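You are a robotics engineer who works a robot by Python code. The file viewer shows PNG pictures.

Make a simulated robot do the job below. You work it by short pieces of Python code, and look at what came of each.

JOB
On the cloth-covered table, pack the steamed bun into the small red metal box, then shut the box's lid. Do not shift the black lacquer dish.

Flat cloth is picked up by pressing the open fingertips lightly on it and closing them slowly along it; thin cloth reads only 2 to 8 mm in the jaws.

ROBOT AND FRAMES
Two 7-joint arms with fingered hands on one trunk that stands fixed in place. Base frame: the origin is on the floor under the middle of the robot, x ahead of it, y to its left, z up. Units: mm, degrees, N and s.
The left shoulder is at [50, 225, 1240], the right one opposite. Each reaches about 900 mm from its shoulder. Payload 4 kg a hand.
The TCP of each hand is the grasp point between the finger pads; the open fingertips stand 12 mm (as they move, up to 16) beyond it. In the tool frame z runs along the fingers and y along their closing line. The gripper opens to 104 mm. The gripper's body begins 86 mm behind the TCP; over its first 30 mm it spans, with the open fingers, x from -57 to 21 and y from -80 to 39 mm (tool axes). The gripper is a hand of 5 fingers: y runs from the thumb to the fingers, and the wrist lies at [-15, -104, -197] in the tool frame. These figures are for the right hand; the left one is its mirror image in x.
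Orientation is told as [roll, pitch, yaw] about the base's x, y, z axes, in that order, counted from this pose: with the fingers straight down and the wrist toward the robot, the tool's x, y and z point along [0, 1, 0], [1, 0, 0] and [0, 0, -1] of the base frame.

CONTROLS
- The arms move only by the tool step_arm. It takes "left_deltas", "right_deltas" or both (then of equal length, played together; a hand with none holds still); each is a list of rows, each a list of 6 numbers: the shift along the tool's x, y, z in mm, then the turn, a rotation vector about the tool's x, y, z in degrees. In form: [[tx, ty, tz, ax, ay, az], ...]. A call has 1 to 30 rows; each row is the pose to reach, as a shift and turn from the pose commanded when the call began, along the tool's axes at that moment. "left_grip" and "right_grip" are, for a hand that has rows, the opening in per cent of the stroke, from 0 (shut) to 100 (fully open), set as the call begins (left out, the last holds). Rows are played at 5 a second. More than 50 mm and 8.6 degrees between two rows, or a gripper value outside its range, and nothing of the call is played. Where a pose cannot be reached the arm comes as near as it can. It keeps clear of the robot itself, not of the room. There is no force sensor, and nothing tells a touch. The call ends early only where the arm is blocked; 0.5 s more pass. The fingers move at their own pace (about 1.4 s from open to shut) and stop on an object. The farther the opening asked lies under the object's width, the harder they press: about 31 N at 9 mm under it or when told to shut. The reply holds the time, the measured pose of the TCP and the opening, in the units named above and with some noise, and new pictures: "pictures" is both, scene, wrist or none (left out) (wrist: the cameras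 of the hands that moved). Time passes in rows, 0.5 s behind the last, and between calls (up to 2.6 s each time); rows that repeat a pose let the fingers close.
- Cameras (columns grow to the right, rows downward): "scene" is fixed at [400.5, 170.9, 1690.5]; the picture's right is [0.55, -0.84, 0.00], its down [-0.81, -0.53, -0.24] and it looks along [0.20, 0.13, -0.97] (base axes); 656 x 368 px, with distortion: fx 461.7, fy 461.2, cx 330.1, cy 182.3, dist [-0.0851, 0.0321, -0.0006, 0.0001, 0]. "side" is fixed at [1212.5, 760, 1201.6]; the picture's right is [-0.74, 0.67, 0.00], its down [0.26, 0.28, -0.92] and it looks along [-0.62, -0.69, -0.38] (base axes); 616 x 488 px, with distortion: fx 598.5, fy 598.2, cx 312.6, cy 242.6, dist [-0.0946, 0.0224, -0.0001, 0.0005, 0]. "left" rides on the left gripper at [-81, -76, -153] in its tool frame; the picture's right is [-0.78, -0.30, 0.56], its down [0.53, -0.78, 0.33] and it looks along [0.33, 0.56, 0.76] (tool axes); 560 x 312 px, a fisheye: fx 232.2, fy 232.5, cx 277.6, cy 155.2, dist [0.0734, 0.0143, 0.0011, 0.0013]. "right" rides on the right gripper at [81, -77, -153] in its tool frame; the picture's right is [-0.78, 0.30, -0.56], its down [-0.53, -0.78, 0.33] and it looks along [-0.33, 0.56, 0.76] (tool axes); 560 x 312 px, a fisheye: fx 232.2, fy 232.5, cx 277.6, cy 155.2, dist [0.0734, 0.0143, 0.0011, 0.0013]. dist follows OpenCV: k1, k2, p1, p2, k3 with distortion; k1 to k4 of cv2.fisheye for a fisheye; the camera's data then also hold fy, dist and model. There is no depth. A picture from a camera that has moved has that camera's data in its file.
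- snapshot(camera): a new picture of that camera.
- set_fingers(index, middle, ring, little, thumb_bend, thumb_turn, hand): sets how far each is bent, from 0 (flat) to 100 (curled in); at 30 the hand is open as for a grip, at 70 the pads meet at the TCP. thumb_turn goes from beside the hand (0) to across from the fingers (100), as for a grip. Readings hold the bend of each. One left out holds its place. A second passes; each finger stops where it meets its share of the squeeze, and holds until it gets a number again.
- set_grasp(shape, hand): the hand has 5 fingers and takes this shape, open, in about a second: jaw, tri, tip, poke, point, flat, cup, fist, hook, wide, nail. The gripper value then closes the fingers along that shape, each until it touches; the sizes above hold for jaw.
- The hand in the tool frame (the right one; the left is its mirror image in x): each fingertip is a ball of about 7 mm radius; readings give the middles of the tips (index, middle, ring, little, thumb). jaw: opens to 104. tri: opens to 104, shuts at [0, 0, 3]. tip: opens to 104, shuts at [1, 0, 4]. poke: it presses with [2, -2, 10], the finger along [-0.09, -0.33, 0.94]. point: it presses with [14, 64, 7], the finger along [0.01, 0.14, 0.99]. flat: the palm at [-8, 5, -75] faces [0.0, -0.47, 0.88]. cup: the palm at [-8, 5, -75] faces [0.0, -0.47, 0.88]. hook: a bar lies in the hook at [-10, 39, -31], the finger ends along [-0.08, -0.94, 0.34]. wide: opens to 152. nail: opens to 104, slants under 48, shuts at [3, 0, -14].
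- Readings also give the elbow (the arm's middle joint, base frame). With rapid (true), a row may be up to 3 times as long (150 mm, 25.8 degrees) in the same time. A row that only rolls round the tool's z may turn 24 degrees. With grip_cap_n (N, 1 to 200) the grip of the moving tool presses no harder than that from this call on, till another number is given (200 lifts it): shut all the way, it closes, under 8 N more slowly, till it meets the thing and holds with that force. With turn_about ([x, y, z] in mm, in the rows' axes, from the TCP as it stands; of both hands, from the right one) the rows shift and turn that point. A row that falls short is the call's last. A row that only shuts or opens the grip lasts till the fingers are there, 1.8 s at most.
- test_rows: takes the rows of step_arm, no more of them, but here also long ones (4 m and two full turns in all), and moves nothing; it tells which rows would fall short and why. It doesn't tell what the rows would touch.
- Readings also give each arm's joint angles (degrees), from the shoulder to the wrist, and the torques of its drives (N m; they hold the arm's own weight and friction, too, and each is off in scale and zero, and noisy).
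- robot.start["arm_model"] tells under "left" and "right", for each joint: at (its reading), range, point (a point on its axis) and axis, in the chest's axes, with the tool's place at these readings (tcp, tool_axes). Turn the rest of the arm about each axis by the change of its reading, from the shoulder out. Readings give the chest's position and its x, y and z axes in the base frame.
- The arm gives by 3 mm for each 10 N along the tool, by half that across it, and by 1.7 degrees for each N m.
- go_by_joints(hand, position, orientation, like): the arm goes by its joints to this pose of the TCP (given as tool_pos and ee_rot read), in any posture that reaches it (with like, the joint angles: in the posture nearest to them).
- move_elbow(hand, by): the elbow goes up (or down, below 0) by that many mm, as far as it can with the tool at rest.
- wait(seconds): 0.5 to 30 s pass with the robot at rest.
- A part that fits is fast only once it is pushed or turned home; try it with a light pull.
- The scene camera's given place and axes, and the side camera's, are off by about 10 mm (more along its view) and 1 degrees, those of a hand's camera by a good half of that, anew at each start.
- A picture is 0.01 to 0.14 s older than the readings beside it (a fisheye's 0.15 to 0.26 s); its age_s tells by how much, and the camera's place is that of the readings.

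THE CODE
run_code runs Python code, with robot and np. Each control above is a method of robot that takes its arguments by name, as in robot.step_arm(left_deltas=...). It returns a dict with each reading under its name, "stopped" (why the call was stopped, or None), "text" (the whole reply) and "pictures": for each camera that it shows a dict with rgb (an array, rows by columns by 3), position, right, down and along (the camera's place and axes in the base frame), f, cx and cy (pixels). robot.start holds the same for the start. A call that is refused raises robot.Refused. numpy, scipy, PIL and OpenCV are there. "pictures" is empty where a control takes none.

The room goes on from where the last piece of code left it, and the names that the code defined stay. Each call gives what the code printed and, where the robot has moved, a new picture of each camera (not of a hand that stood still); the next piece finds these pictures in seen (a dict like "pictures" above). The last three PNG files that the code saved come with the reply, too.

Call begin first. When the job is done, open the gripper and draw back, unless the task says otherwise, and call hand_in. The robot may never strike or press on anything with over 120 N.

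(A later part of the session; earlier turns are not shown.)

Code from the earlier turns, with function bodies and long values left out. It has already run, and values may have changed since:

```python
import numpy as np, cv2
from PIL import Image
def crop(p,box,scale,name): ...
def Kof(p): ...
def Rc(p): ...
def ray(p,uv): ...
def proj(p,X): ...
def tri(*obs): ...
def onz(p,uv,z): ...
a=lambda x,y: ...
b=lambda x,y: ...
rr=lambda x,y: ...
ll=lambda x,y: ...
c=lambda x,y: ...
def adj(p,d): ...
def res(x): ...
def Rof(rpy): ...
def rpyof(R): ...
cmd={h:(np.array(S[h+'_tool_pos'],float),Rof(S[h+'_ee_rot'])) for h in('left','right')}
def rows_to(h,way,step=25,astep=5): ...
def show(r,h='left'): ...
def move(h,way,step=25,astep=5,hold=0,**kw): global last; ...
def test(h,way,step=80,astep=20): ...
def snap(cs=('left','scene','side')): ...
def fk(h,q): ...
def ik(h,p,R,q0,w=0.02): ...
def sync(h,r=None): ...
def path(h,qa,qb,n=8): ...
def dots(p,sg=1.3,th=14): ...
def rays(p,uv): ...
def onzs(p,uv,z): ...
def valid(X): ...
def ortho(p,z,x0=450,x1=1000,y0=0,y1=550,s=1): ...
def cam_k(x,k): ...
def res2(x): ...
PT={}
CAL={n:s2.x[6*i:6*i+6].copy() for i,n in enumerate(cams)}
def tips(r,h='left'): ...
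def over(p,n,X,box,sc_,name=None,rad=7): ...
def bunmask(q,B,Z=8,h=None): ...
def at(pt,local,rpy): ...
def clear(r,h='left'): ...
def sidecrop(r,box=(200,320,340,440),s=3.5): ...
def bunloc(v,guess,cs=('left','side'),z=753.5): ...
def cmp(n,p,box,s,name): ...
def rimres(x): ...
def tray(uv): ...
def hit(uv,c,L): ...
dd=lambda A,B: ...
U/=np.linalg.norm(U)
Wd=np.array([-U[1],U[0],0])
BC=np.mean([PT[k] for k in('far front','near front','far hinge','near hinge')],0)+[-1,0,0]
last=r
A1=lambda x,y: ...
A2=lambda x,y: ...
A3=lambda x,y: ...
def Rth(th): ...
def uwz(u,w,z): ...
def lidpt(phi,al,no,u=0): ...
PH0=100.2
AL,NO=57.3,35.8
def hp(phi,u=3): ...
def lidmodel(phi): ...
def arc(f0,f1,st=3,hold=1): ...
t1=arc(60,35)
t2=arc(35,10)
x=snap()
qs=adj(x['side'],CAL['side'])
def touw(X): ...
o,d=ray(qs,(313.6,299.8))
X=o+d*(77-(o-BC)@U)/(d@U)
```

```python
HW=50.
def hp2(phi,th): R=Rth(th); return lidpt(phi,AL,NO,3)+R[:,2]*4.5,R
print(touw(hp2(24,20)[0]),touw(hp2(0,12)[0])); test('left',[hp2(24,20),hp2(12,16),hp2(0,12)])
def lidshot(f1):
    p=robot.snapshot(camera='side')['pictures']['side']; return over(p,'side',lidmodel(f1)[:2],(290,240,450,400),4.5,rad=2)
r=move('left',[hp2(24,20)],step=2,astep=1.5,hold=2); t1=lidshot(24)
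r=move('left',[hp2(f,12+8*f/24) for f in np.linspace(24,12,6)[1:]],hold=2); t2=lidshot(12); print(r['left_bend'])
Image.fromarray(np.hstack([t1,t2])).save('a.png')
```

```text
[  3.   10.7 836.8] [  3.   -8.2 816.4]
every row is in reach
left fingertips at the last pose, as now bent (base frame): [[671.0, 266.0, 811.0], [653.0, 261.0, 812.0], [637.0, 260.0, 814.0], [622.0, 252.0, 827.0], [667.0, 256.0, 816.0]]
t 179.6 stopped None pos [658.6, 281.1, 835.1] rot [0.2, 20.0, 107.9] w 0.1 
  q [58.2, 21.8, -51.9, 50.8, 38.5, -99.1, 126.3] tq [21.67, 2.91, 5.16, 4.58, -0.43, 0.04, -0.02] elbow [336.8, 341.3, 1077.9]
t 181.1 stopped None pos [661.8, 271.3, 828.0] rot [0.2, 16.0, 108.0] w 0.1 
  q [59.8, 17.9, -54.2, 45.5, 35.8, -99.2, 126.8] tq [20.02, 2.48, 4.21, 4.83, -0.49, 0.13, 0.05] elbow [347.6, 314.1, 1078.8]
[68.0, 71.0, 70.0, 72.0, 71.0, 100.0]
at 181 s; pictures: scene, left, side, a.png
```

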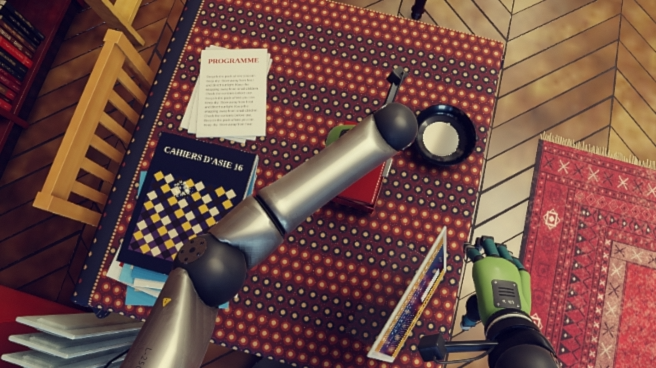

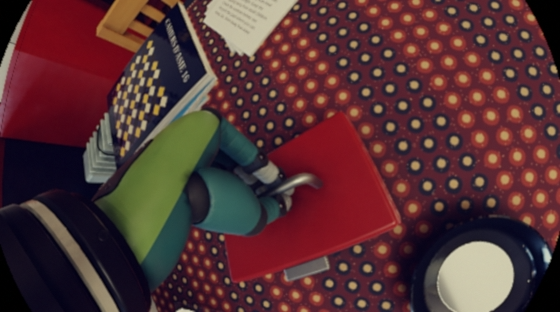

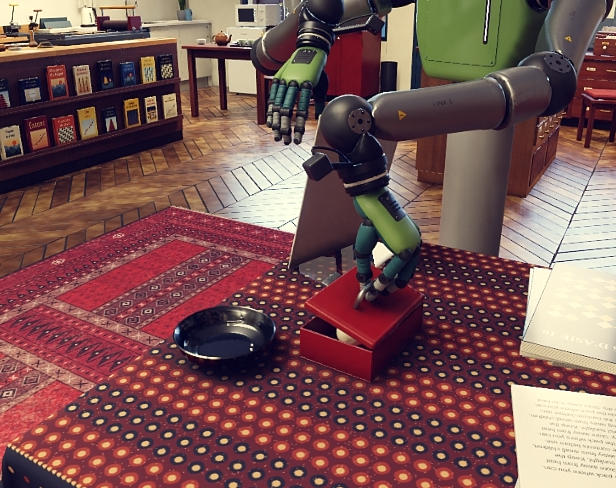

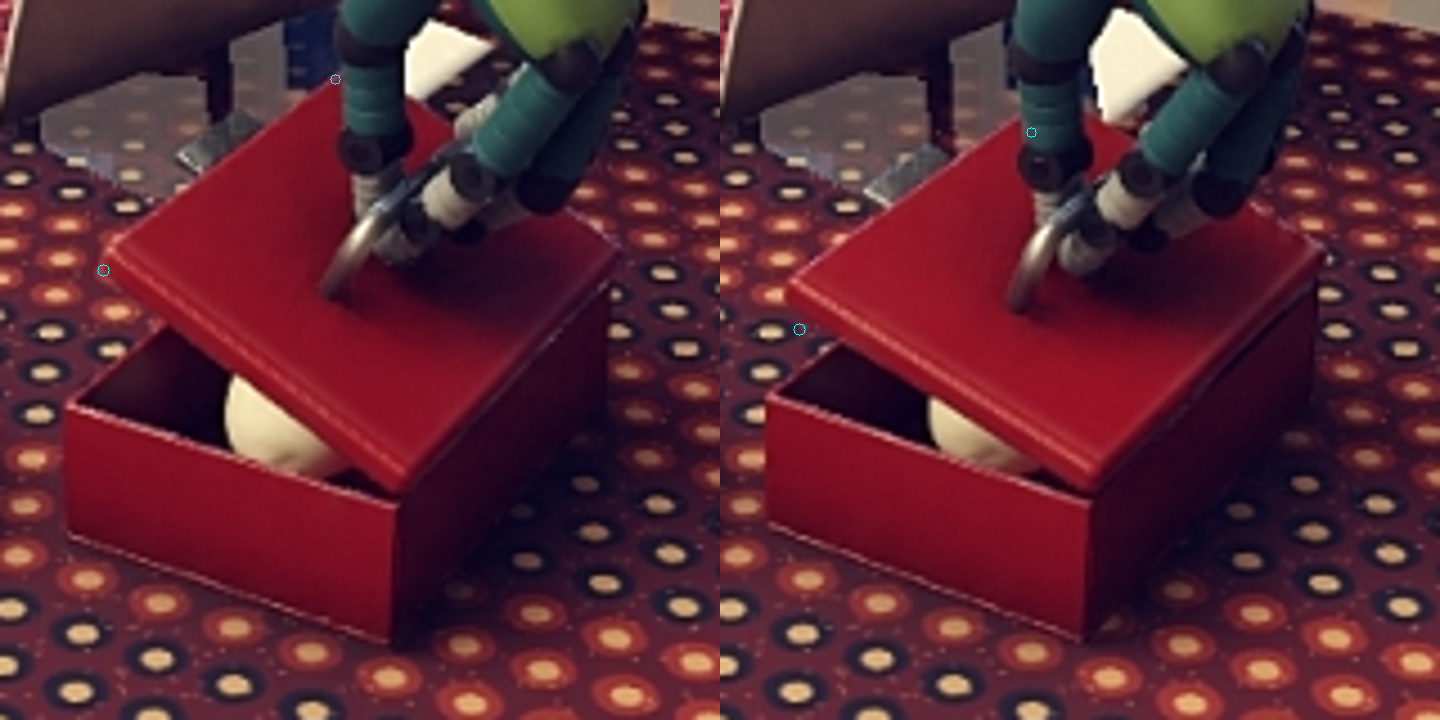

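```python
p0,R_=cmd['left']
r=move('left',[(p0+[0,0,1],R_)],hold=6,left_grip=24,grip_cap_n=16); print(r['left_fingertips']); t1=lidshot(12)
r=move('left',[(p0+[0,0,1]-45*R_[:,2],R_)],step=5,hold=1); t2=lidshot(12)
Image.fromarray(np.hstack([t1,t2])).save('a.png')
```

```text
t 182.8 stopped None pos [661.8, 271.2, 828.1] rot [0.2, 16.0, 107.9] w 25.0 
  q [59.7, 18.0, -54.2, 45.6, 35.8, -99.2, 126.8] tq [18.5, 3.61, 3.66, 3.09, -0.47, -0.21, -0.04] elbow [348.0, 318.7, 1080.1]
[[-5.9, 20.9, 3.1], [11.3, 18.4, 4.3], [27.8, 19.9, 0.8], [43.9, 22.3, -13.5], [-0.2, -20.1, 2.8]]
t 185.0 stopped None pos [658.3, 282.0, 872.1] rot [0.1, 16.0, 107.9] w 24.4 
  q [61.4, 22.1, -54.1, 53.0, 38.3, -104.9, 127.5] tq [19.35, 3.39, 4.55, 3.4, -0.4, -0.29, -0.04] elbow [344.1, 341.4, 1091.0]
at 185 s; pictures: scene, left, side, a.png
```

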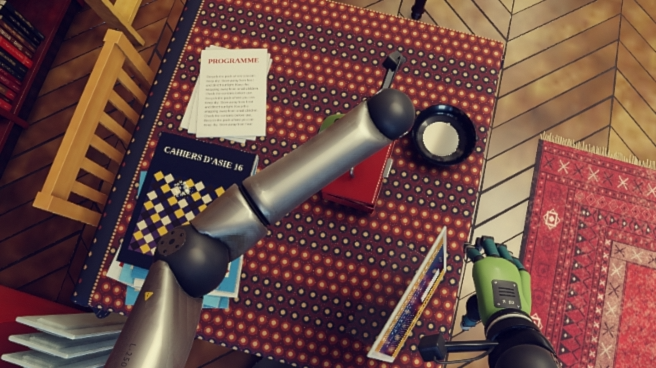

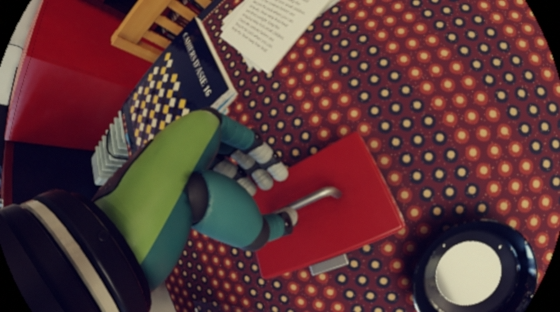

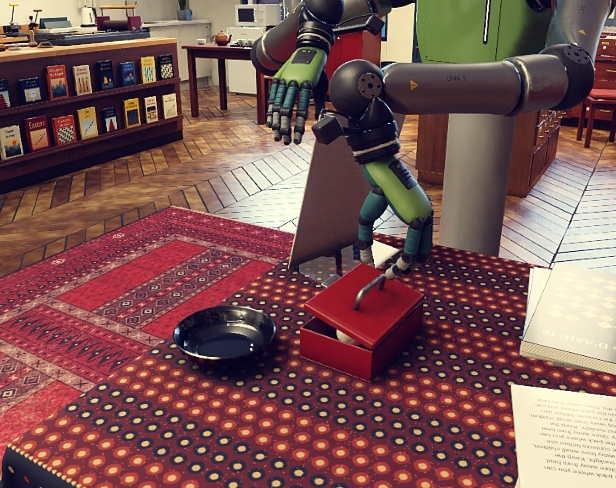

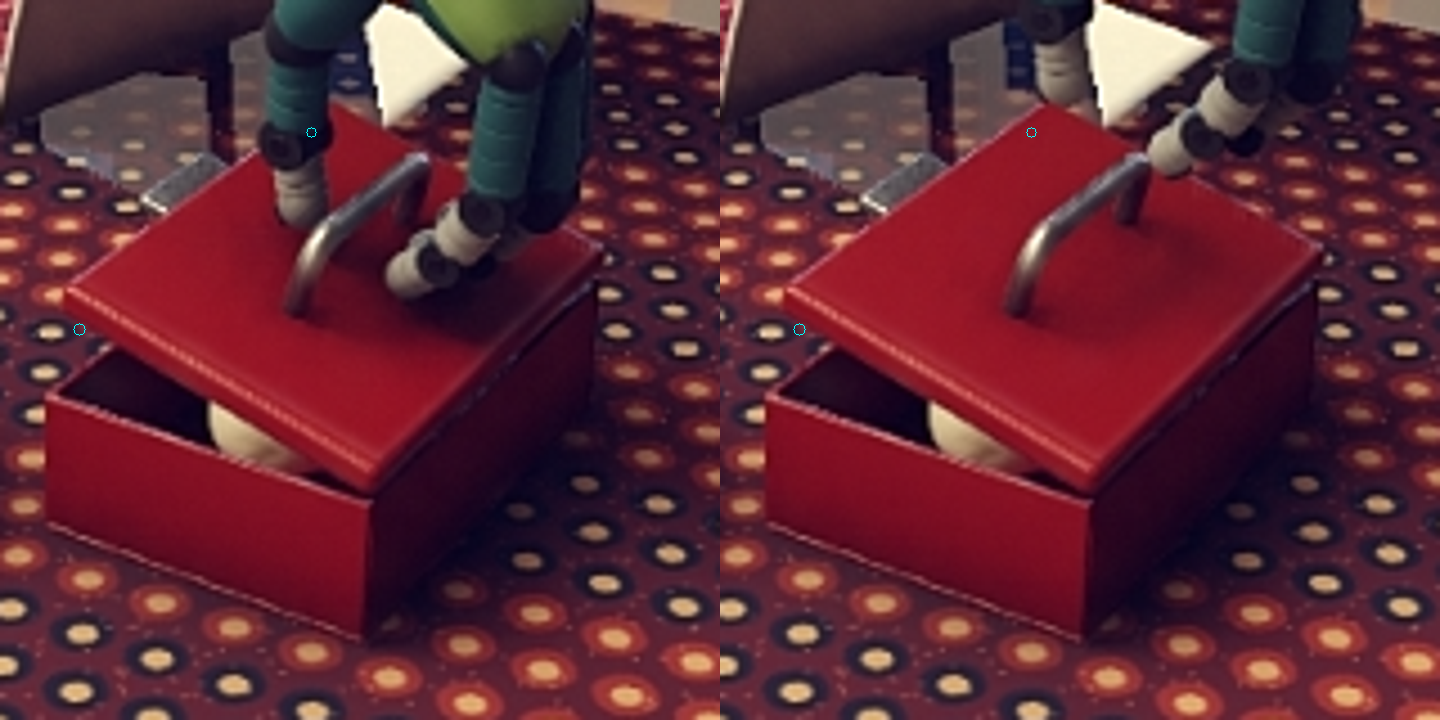

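```python
r=move('left',[(uwz(0,25,890),Rth(18))],step=12,hold=1)
r=robot.set_fingers(index=0,middle=0,ring=0,little=0,thumb_bend=35,thumb_turn=100,hand='left'); r=robot.wait(seconds=1); last=r; print(r['left_bend'],r['left_fingertips'])
x=snap(); crop(x['left'],(230,110,450,300),5,'a.png'); crop(x['side'],(290,240,450,400),6,'b.png')
```

```text
t 185.7 stopped None pos [651.8, 294.0, 890.0] rot [-0.2, 17.9, 107.9] w 24.4 
  q [60.7, 25.6, -52.0, 58.4, 39.9, -106.9, 127.4] tq [18.69, 3.54, 5.08, 3.1, -0.28, -0.22, -0.08] elbow [338.4, 363.5, 1093.2]
[18.0, 14.0, 11.0, 9.0, 33.0, 99.0] [[-9.5, 76.2, -7.7], [9.9, 85.1, -4.2], [30.9, 85.6, -12.6], [51.0, 71.6, -30.5], [0.1, -54.5, 2.6]]
at 188 s; pictures: scene, left, side, a.png, b.png
```

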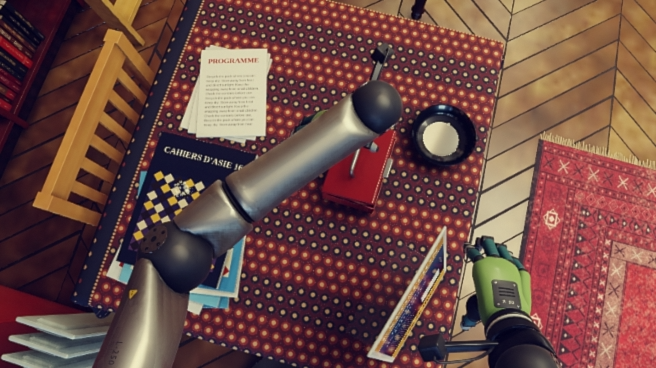

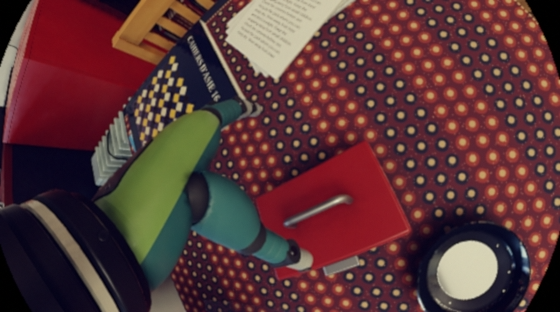

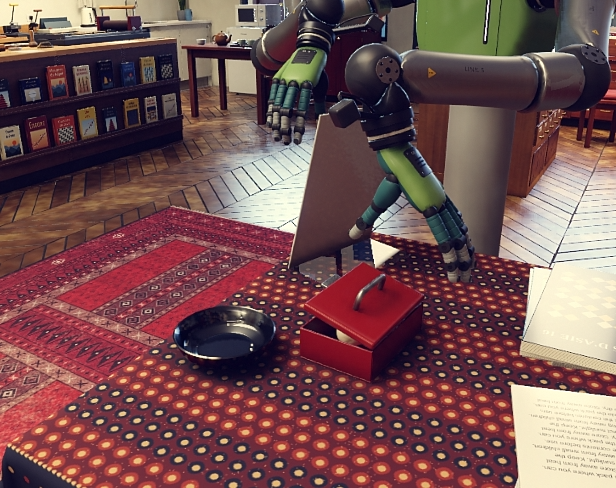

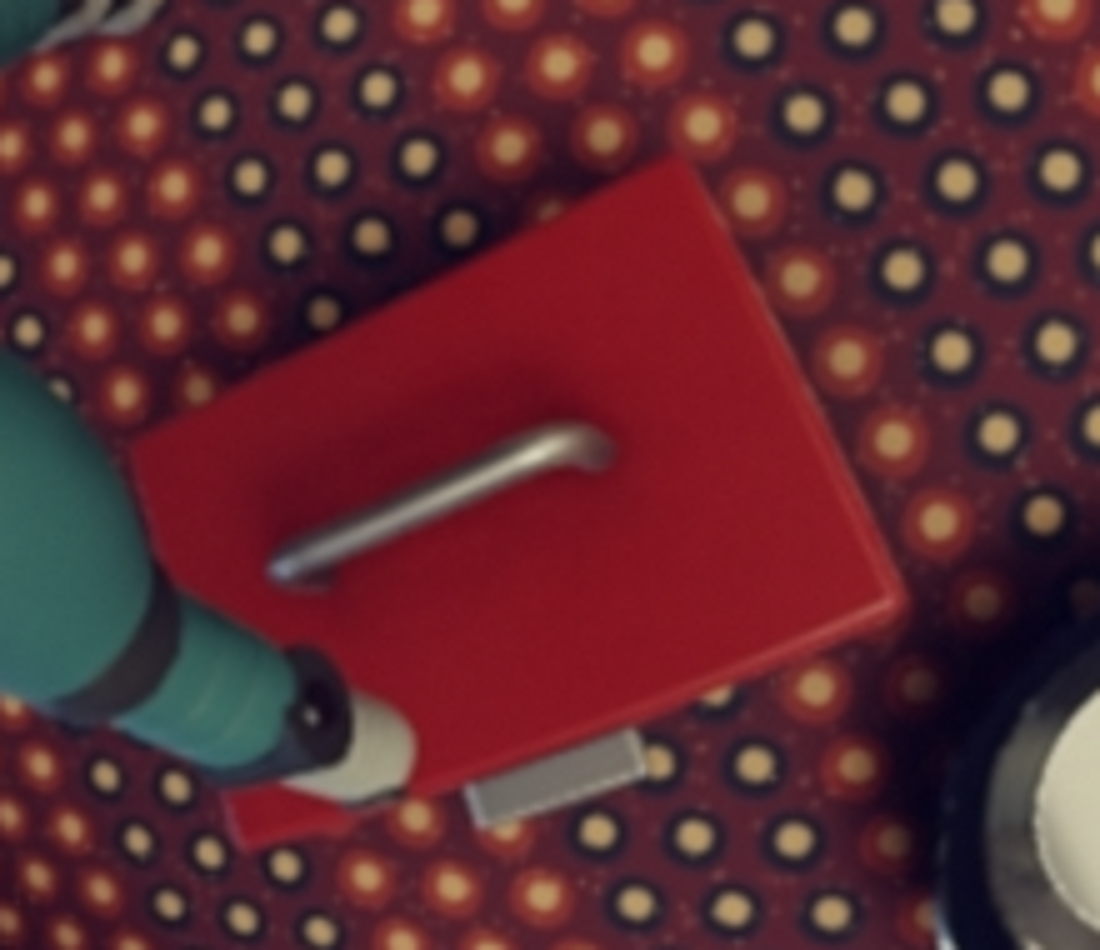

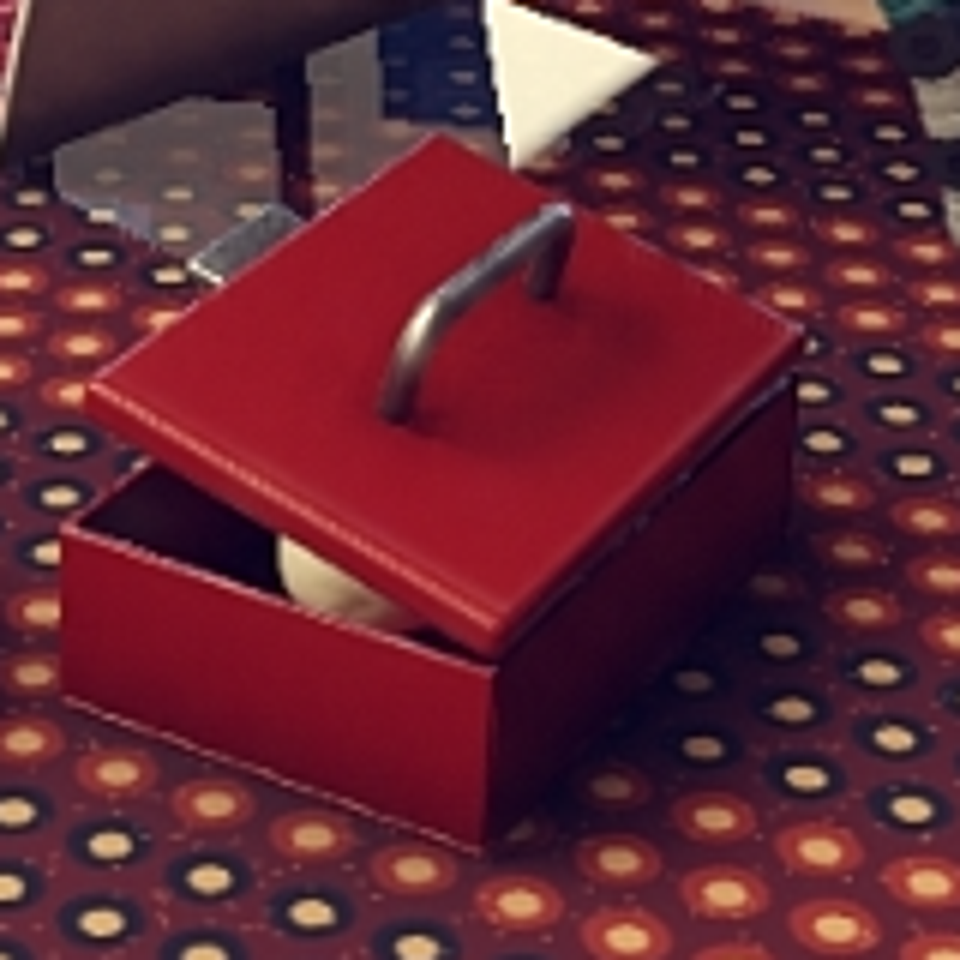

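```python
L1=lambda a_,b_:(adj(x['left'],CAL['left']),(230+(a_+.5)/5-.5,110+(b_+.5)/5-.5))
S1=lambda a_,b_:(adj(x['side'],CAL['side']),(290+(a_+.5)/6-.5,240+(b_+.5)/6-.5))
K={}
for k,o in {'free far':(L1(897,598),S1(90,387)),'free near':(L1(243,845),S1(441,133)),'hinge far':(L1(680,155),S1(500,632)),'hinge near':(L1(131,445),S1(803,330))}.items():
    X,e=tri(*o); K[k]=X; print(k,touw(X),e)
HW=(touw(K['hinge far'])[1]+touw(K['hinge near'])[1])/2; print(HW)
p0,R_=cmd['left']
r=move('left',[(p0+[0,0,1],R_)],grip_cap_n=200)
r=robot.set_fingers(index=0,middle=0,ring=0,little=0,thumb_bend=52,thumb_turn=100,hand='left'); r=robot.wait(seconds=1); last=r; print(r['left_bend'],r['left_fingertips'])
TT=np.array(r['left_fingertips'][4])
```

```text
free far [ 72.5 -60.2 821. ] [2.6 2.6]
free near [-82.2 -50.  824.5] [1.2 1.2]
hinge far [ 78.8  41.8 794.3] [1.8 1.8]
hinge near [-76.6  51.  797.8] [1.8 1.8]
46.36402898151352
t 189.1 stopped None pos [651.3, 294.2, 891.1] rot [-0.1, 17.9, 107.9] w 138.0 
  q [60.8, 25.5, -51.9, 58.3, 39.9, -107.0, 127.4] tq [18.83, 4.54, 5.06, 2.88, -0.39, -0.25, 0.01] elbow [336.1, 362.4, 1094.2]
[0.0, 0.0, 1.0, 1.0, 32.0, 100.0] [[-11.5, 95.8, -24.6], [11.4, 106.2, -19.3], [31.6, 97.4, -23.6], [52.5, 76.1, -35.9], [1.7, -44.8, 4.0]]
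at 191 s; pictures: scene, side
```

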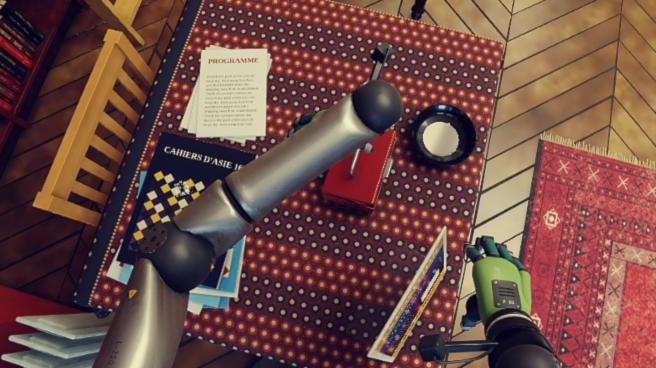

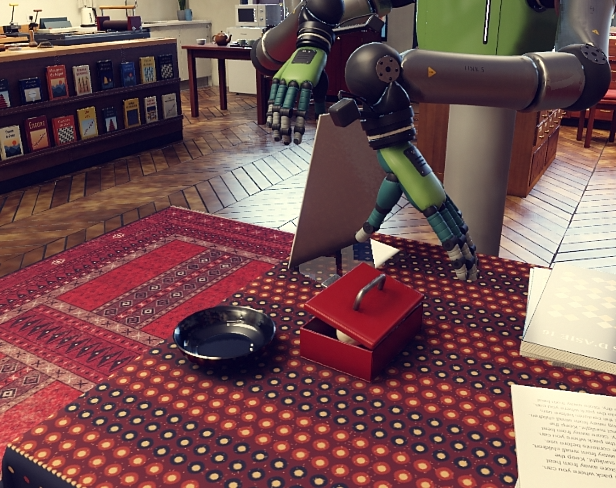

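```python
R_=Rth(12)
def th_at(w,z,u=-3): return (uwz(u,w,z)-R_@TT,R_)
way=[th_at(-35,860),th_at(-37,836)]
test('left',way+[th_at(-44,802)])
def shot(r,box=(290,240,450,400),s=4.5):
    p=robot.snapshot(camera='side')['pictures']['side']; return over(p,'side',tips(r),box,s,rad=7)
r=move('left',way,step=8,hold=1); t1=shot(r)
r=move('left',[th_at(-41,818),th_at(-43,808)],step=3,hold=2); t2=shot(r); print([touw(t) for t in tips(r)],r['left_bend'])
Image.fromarray(np.hstack([t1,t2])).save('a.png')
```

```text
every row is in reach
left fingertips at the last pose, as now bent (base frame): [[639.0, 367.0, 801.0], [614.0, 368.0, 793.0], [596.0, 355.0, 799.0], [582.0, 331.0, 815.0], [670.0, 226.0, 801.0]]
t 193.7 stopped None pos [655.4, 275.1, 829.1] rot [-0.2, 12.2, 107.8] w 129.8 
  q [59.8, 18.1, -56.0, 46.8, 34.1, -101.5, 128.0] tq [19.52, 3.45, 3.75, 3.52, -0.59, -0.3, -0.04] elbow [347.2, 315.4, 1079.7]
t 196.4 stopped None pos [658.4, 271.3, 800.9] rot [-0.2, 12.2, 107.8] w 129.8 
  q [59.0, 15.3, -56.3, 41.1, 32.9, -97.3, 127.5] tq [19.03, 2.8, 3.61, 3.61, -0.54, -0.28, -0.03] elbow [348.9, 302.3, 1073.2]
[array([ 11.8, 101.1, 804.7]), array([-11.1, 110.2, 797.3]), array([-31.3, 102.5, 803.3]), array([-52.3,  84.4, 819.7]), array([ -1.7, -42.4, 806.5])] [0.0, 0.0, 1.0, 1.0, 32.0, 100.0]
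at 196 s; pictures: scene, left, side, a.png
```

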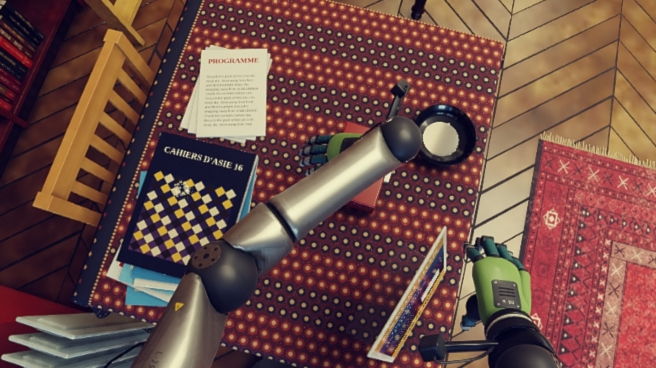

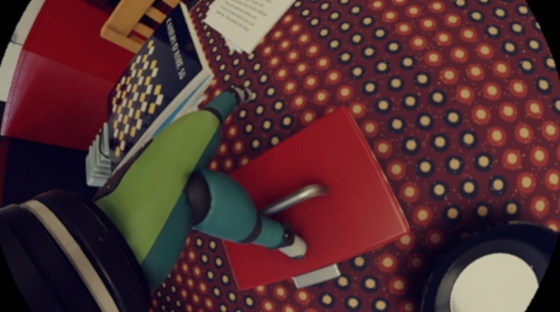

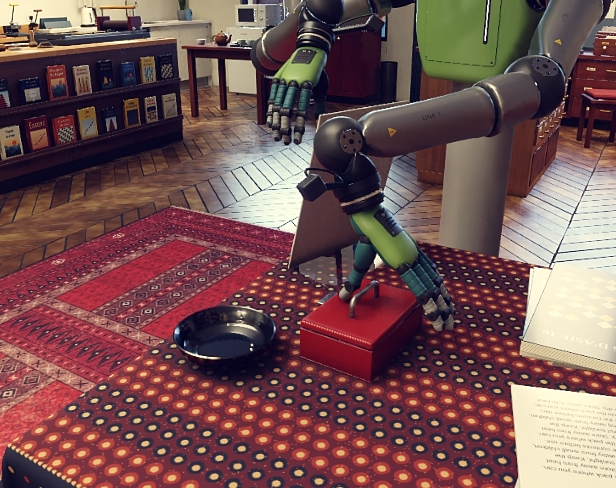

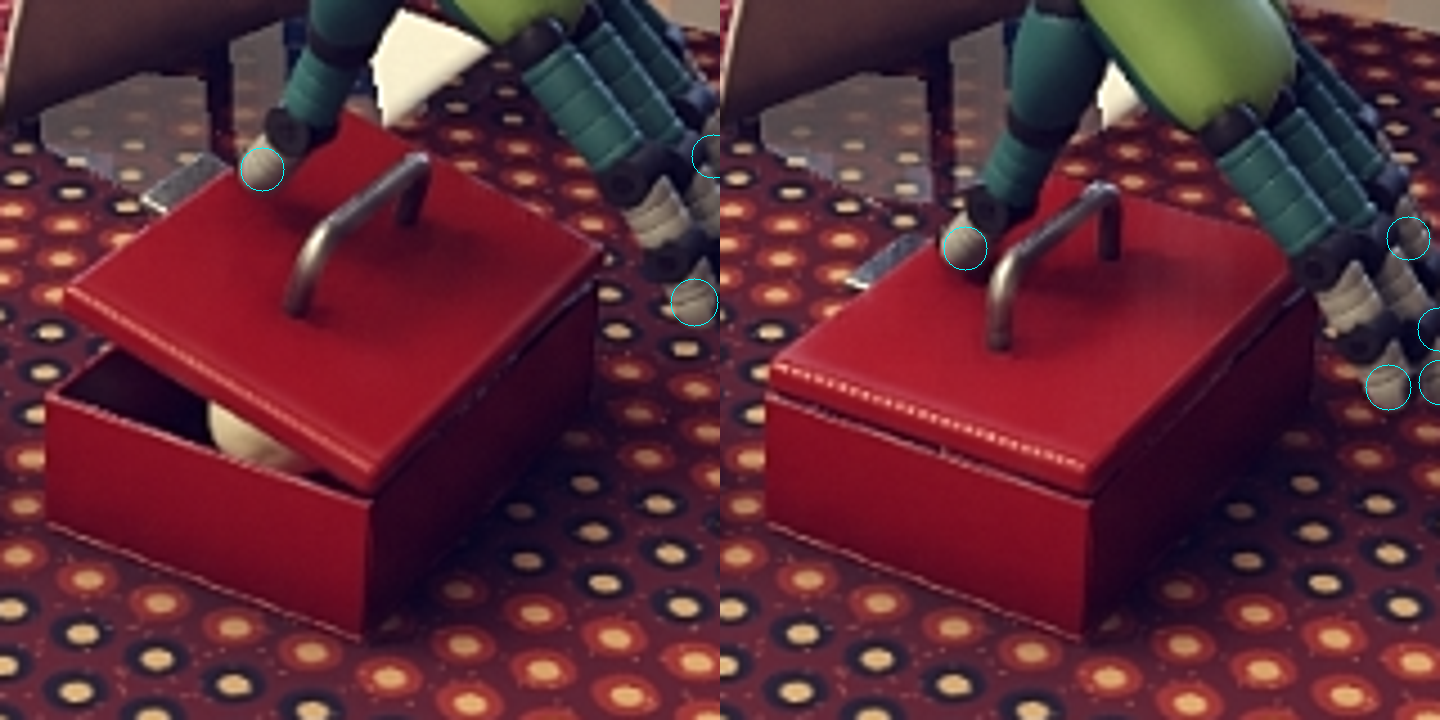

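```python
tl=[]
for z_ in (805,802,799.5):
    r=move('left',[th_at(-43,z_)],step=2,hold=2); print(touw(tips(r)[4]),r['left_fingertips'][4]); tl.append(shot(r,(292,275,382,385),5.5))
Image.fromarray(np.hstack(tl)).save('a.png')
```

```text
t 197.7 stopped None pos [657.2, 270.1, 799.7] rot [-0.2, 12.2, 107.8] w 134.8 
  q [59.1, 14.9, -56.4, 40.2, 32.8, -96.8, 127.4] tq [19.12, 2.17, 3.16, 3.05, -0.47, -0.3, -0.04] elbow [348.5, 300.1, 1072.2]
[ -4.3 -49.  807.7] [2.7, -51.1, 2.9]
t 199.0 stopped None pos [657.5, 270.9, 796.4] rot [-0.2, 12.3, 107.8] w 136.1 
  q [59.0, 14.7, -56.4, 39.8, 32.7, -96.4, 127.3] tq [18.96, 1.99, 3.35, 3.11, -0.59, -0.3, -0.01] elbow [349.2, 300.3, 1073.0]
[  2.6 -48.8 805.4] [-3.7, -51.7, 2.1]
t 200.2 stopped None pos [657.3, 268.8, 793.8] rot [-0.2, 12.3, 107.8] w 138.7 
  q [58.9, 14.6, -56.3, 39.5, 32.7, -96.0, 127.2] tq [18.19, 1.82, 2.96, 2.72, -0.65, -0.12, -0.01] elbow [349.1, 299.3, 1070.9]
[  2.6 -54.6 803.9] [-4.5, -55.7, 1.8]
at 200 s; pictures: scene, left, side, a.png
```

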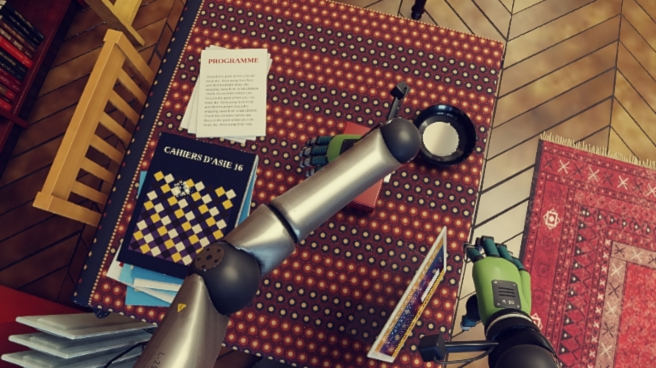

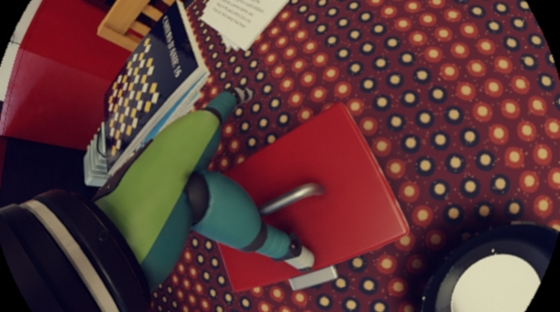

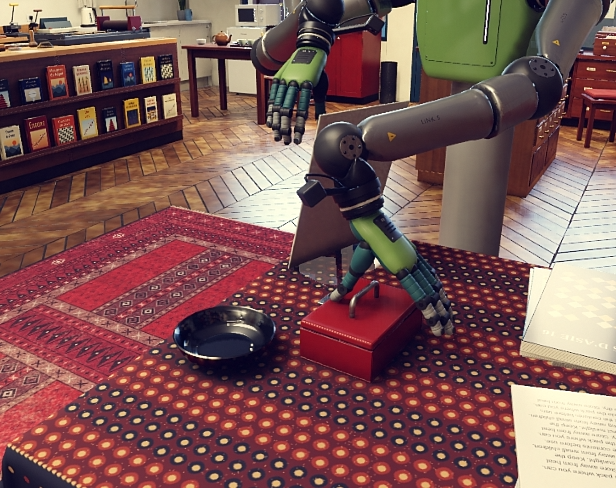

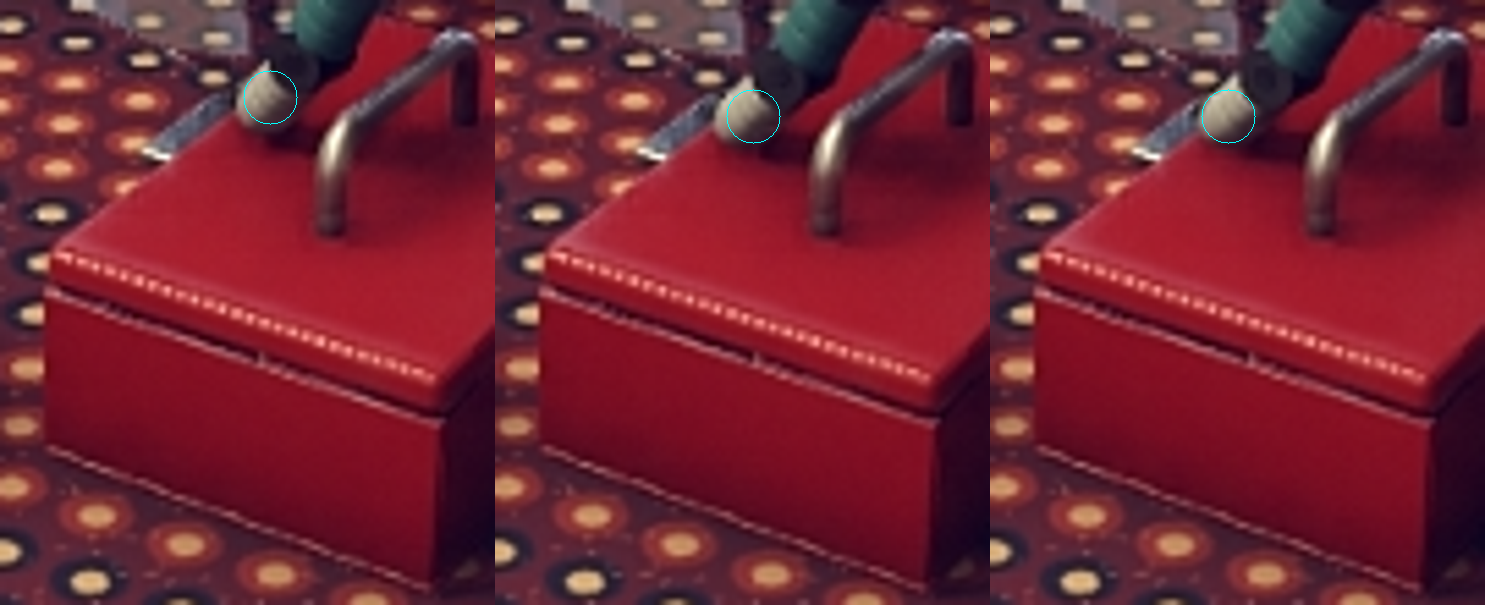

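```python
r=move('left',[th_at(-43,815)],step=4)
r=move('left',[th_at(-25,900)],step=14,hold=1)
way=[(uwz(-10,110,950),Rth(45))]
test('left',way); r=move('left',way,step=15,hold=1)
r=robot.set_grasp(shape='jaw',hand='left')
way=[([560,430,1000],[0,0,20]),([500,430,1020],[0,0,20])]
test('left',way); r=move('left',way,step=20,astep=6,hold=1,left_grip=100)
r=robot.wait(seconds=2); x=snap(('left','scene','side','right'))
cmp('side',x['side'],(160,210,470,430),3,'a.png'); cmp('scene',x['scene'],(0,0,656,368),1.5,'b.png'); crop(x['right'],(100,0,280,130),6,'c.png')
```

```text
t 201.4 stopped None pos [657.0, 270.7, 810.7] rot [-0.2, 12.1, 107.8] w 137.7 
  q [59.9, 16.3, -58.5, 42.5, 35.3, -98.0, 128.4] tq [19.57, 2.7, 4.17, 2.81, -0.46, -0.35, -0.07] elbow [349.8, 308.1, 1079.2]
t 203.2 stopped None pos [652.1, 287.6, 894.1] rot [-0.1, 12.1, 107.8] w 137.7 
  q [62.7, 22.6, -55.0, 55.7, 36.7, -109.6, 128.1] tq [19.13, 3.16, 5.17, 3.03, -0.47, -0.33, -0.05] elbow [349.5, 341.0, 1099.2]
every row is in reach
left fingertips at the last pose, as now bent (base frame): [[601.0, 456.0, 900.0], [578.0, 452.0, 888.0], [559.0, 442.0, 898.0], [541.0, 430.0, 921.0], [622.0, 332.0, 986.0]]
t 205.4 stopped None pos [615.6, 371.4, 949.6] rot [0.1, 44.8, 108.2] w 137.7 
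  q [50.9, 44.2, -32.5, 72.0, 61.7, -101.3, 118.7] tq [15.91, 8.32, 5.88, 3.62, -0.03, 0.08, -0.02] elbow [260.6, 461.8, 1090.9]
every row is in reach
left fingertips at the last pose, as now bent (base frame): [[557.0, 444.0, 1017.0], [553.0, 461.0, 1016.0], [546.0, 476.0, 1020.0], [538.0, 490.0, 1038.0], [444.0, 410.0, 1018.0]]
t 211.0 stopped None pos [500.0, 428.7, 1020.6] rot [0.1, 0.0, 20.1] w 101.4 
  q [40.9, 80.6, -40.6, 116.6, 53.6, -71.9, 56.5] tq [8.1, 11.76, 7.92, 0.06, -0.54, 0.53, -0.13] elbow [107.6, 570.0, 1194.3]
at 214 s; pictures: scene, left, side, a.png, b.png, c.png
```

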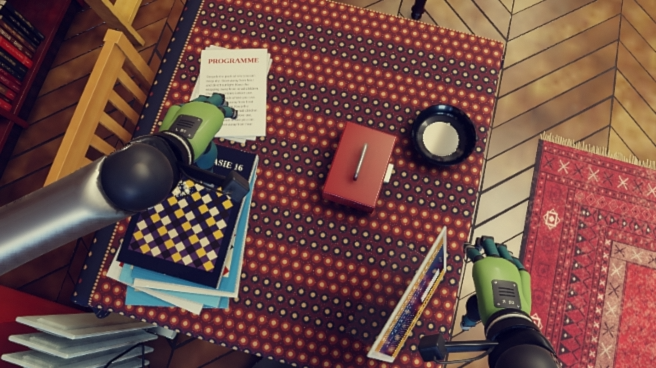

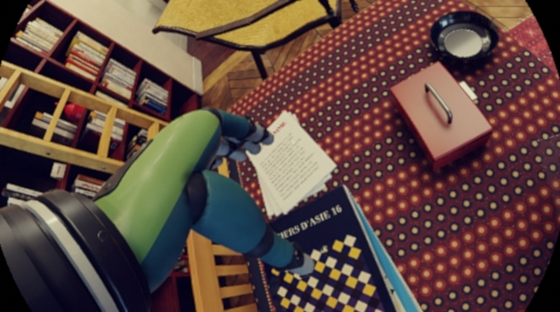

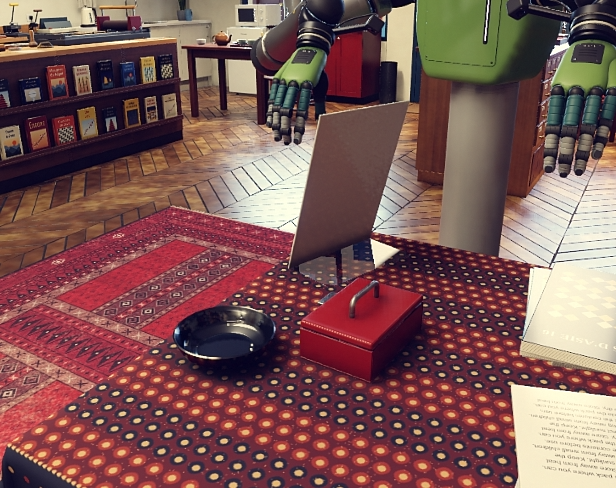

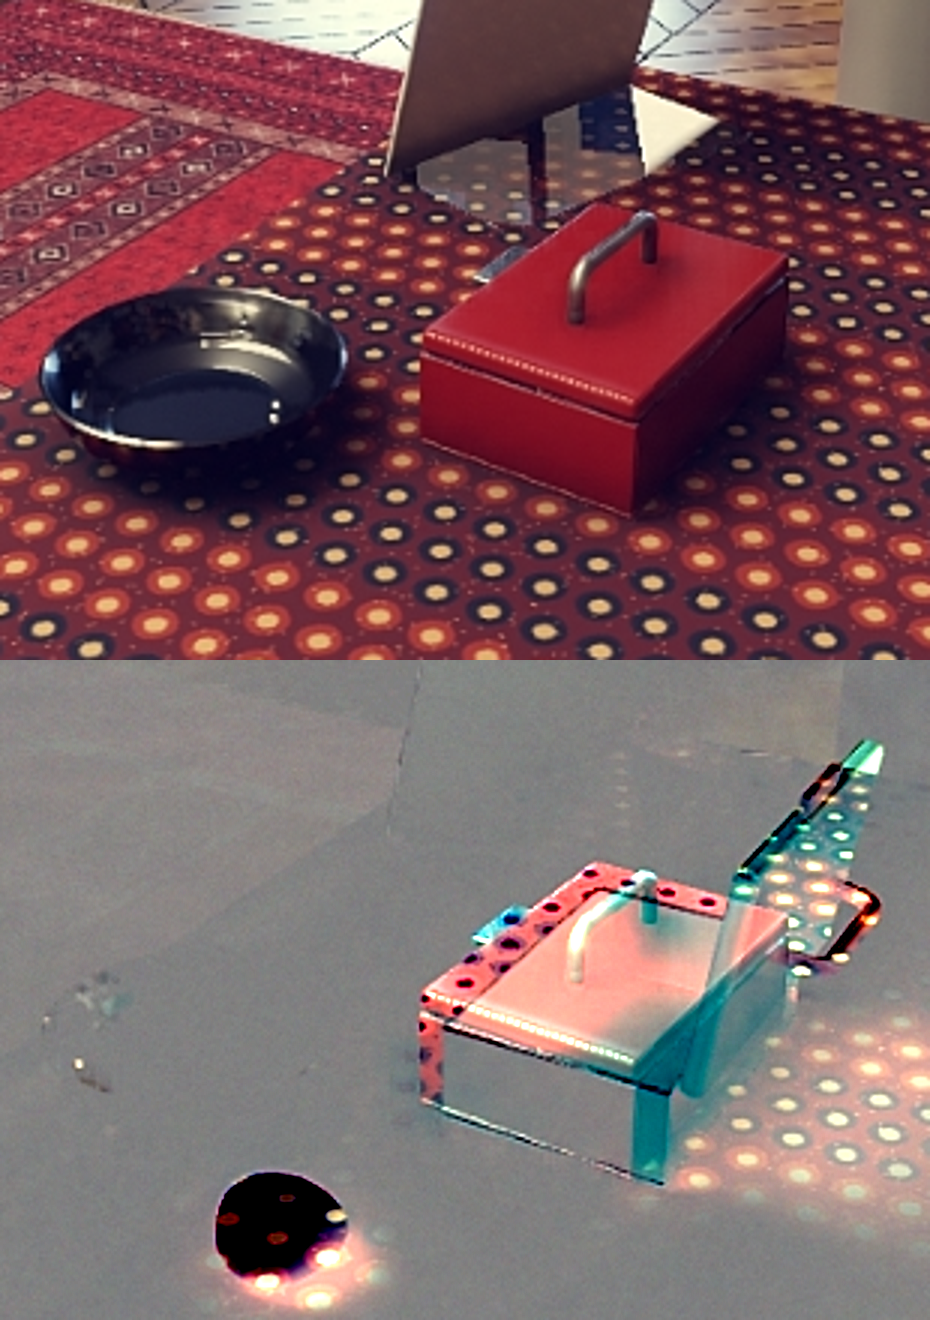

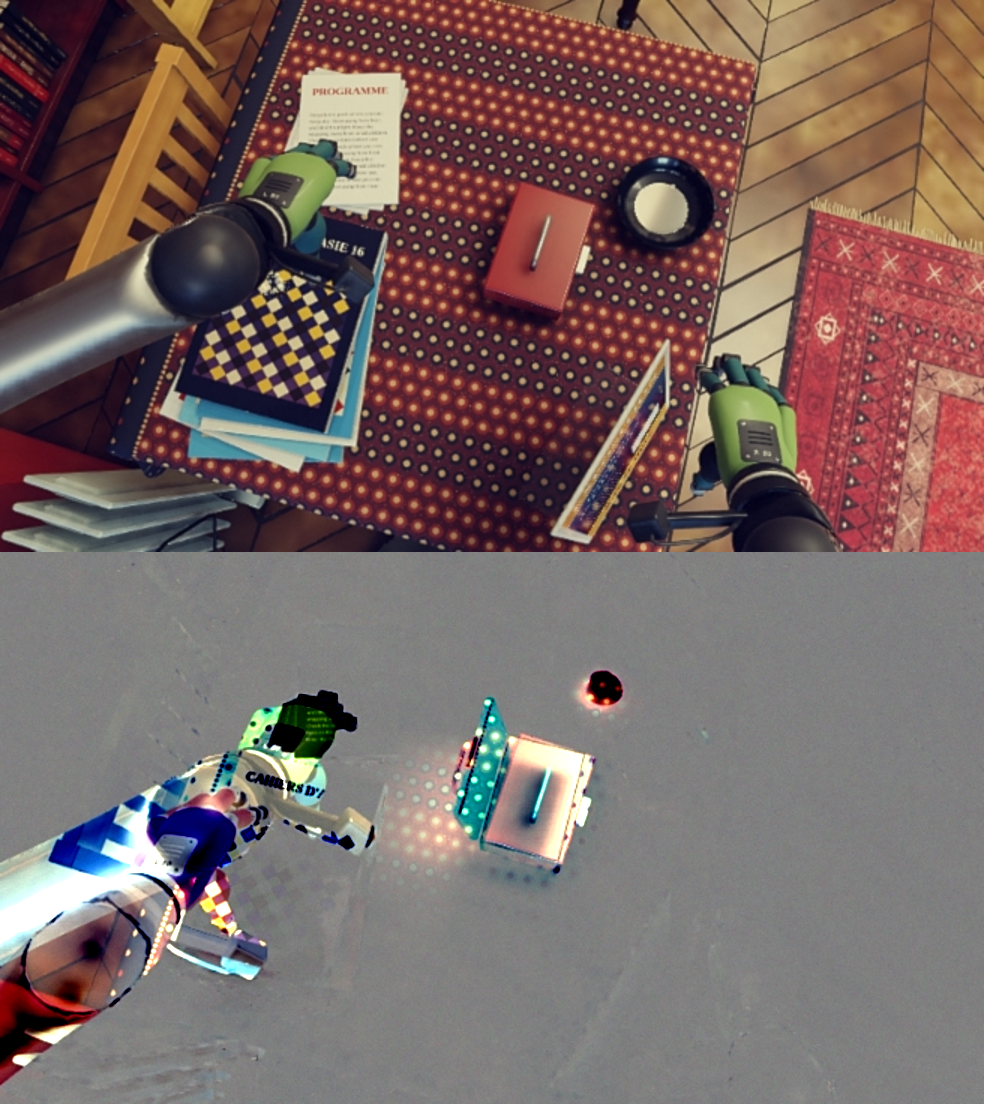

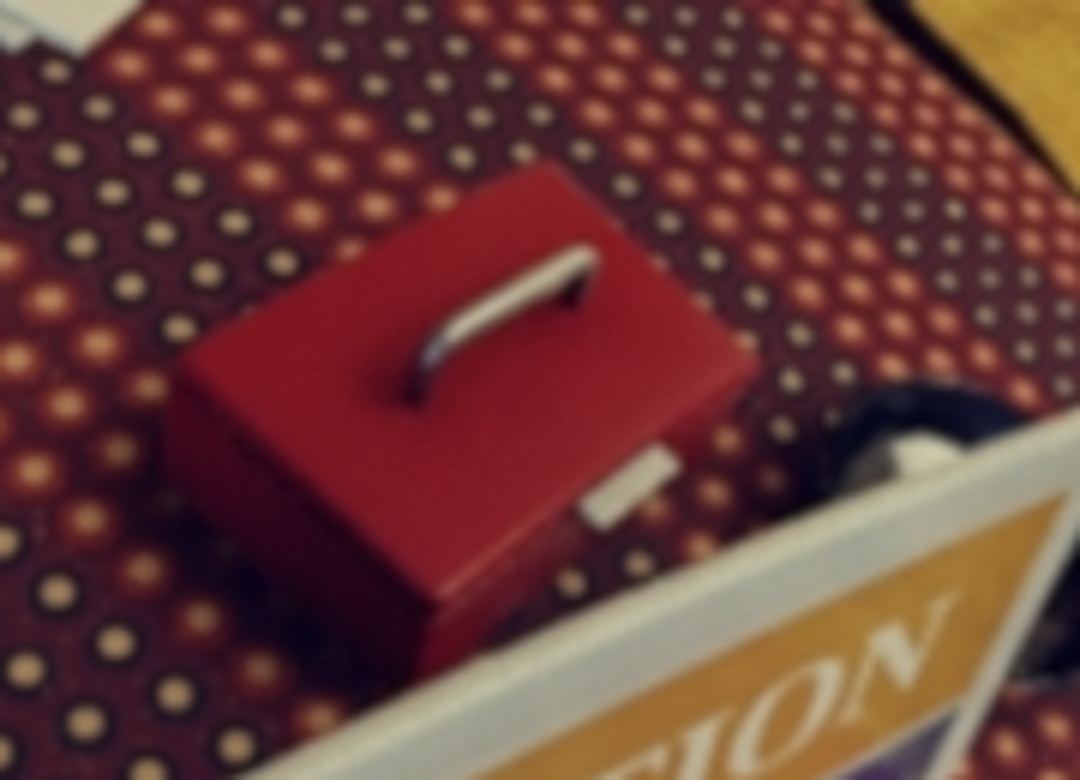

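Request:
hand_in()

```text
Handed in.
```

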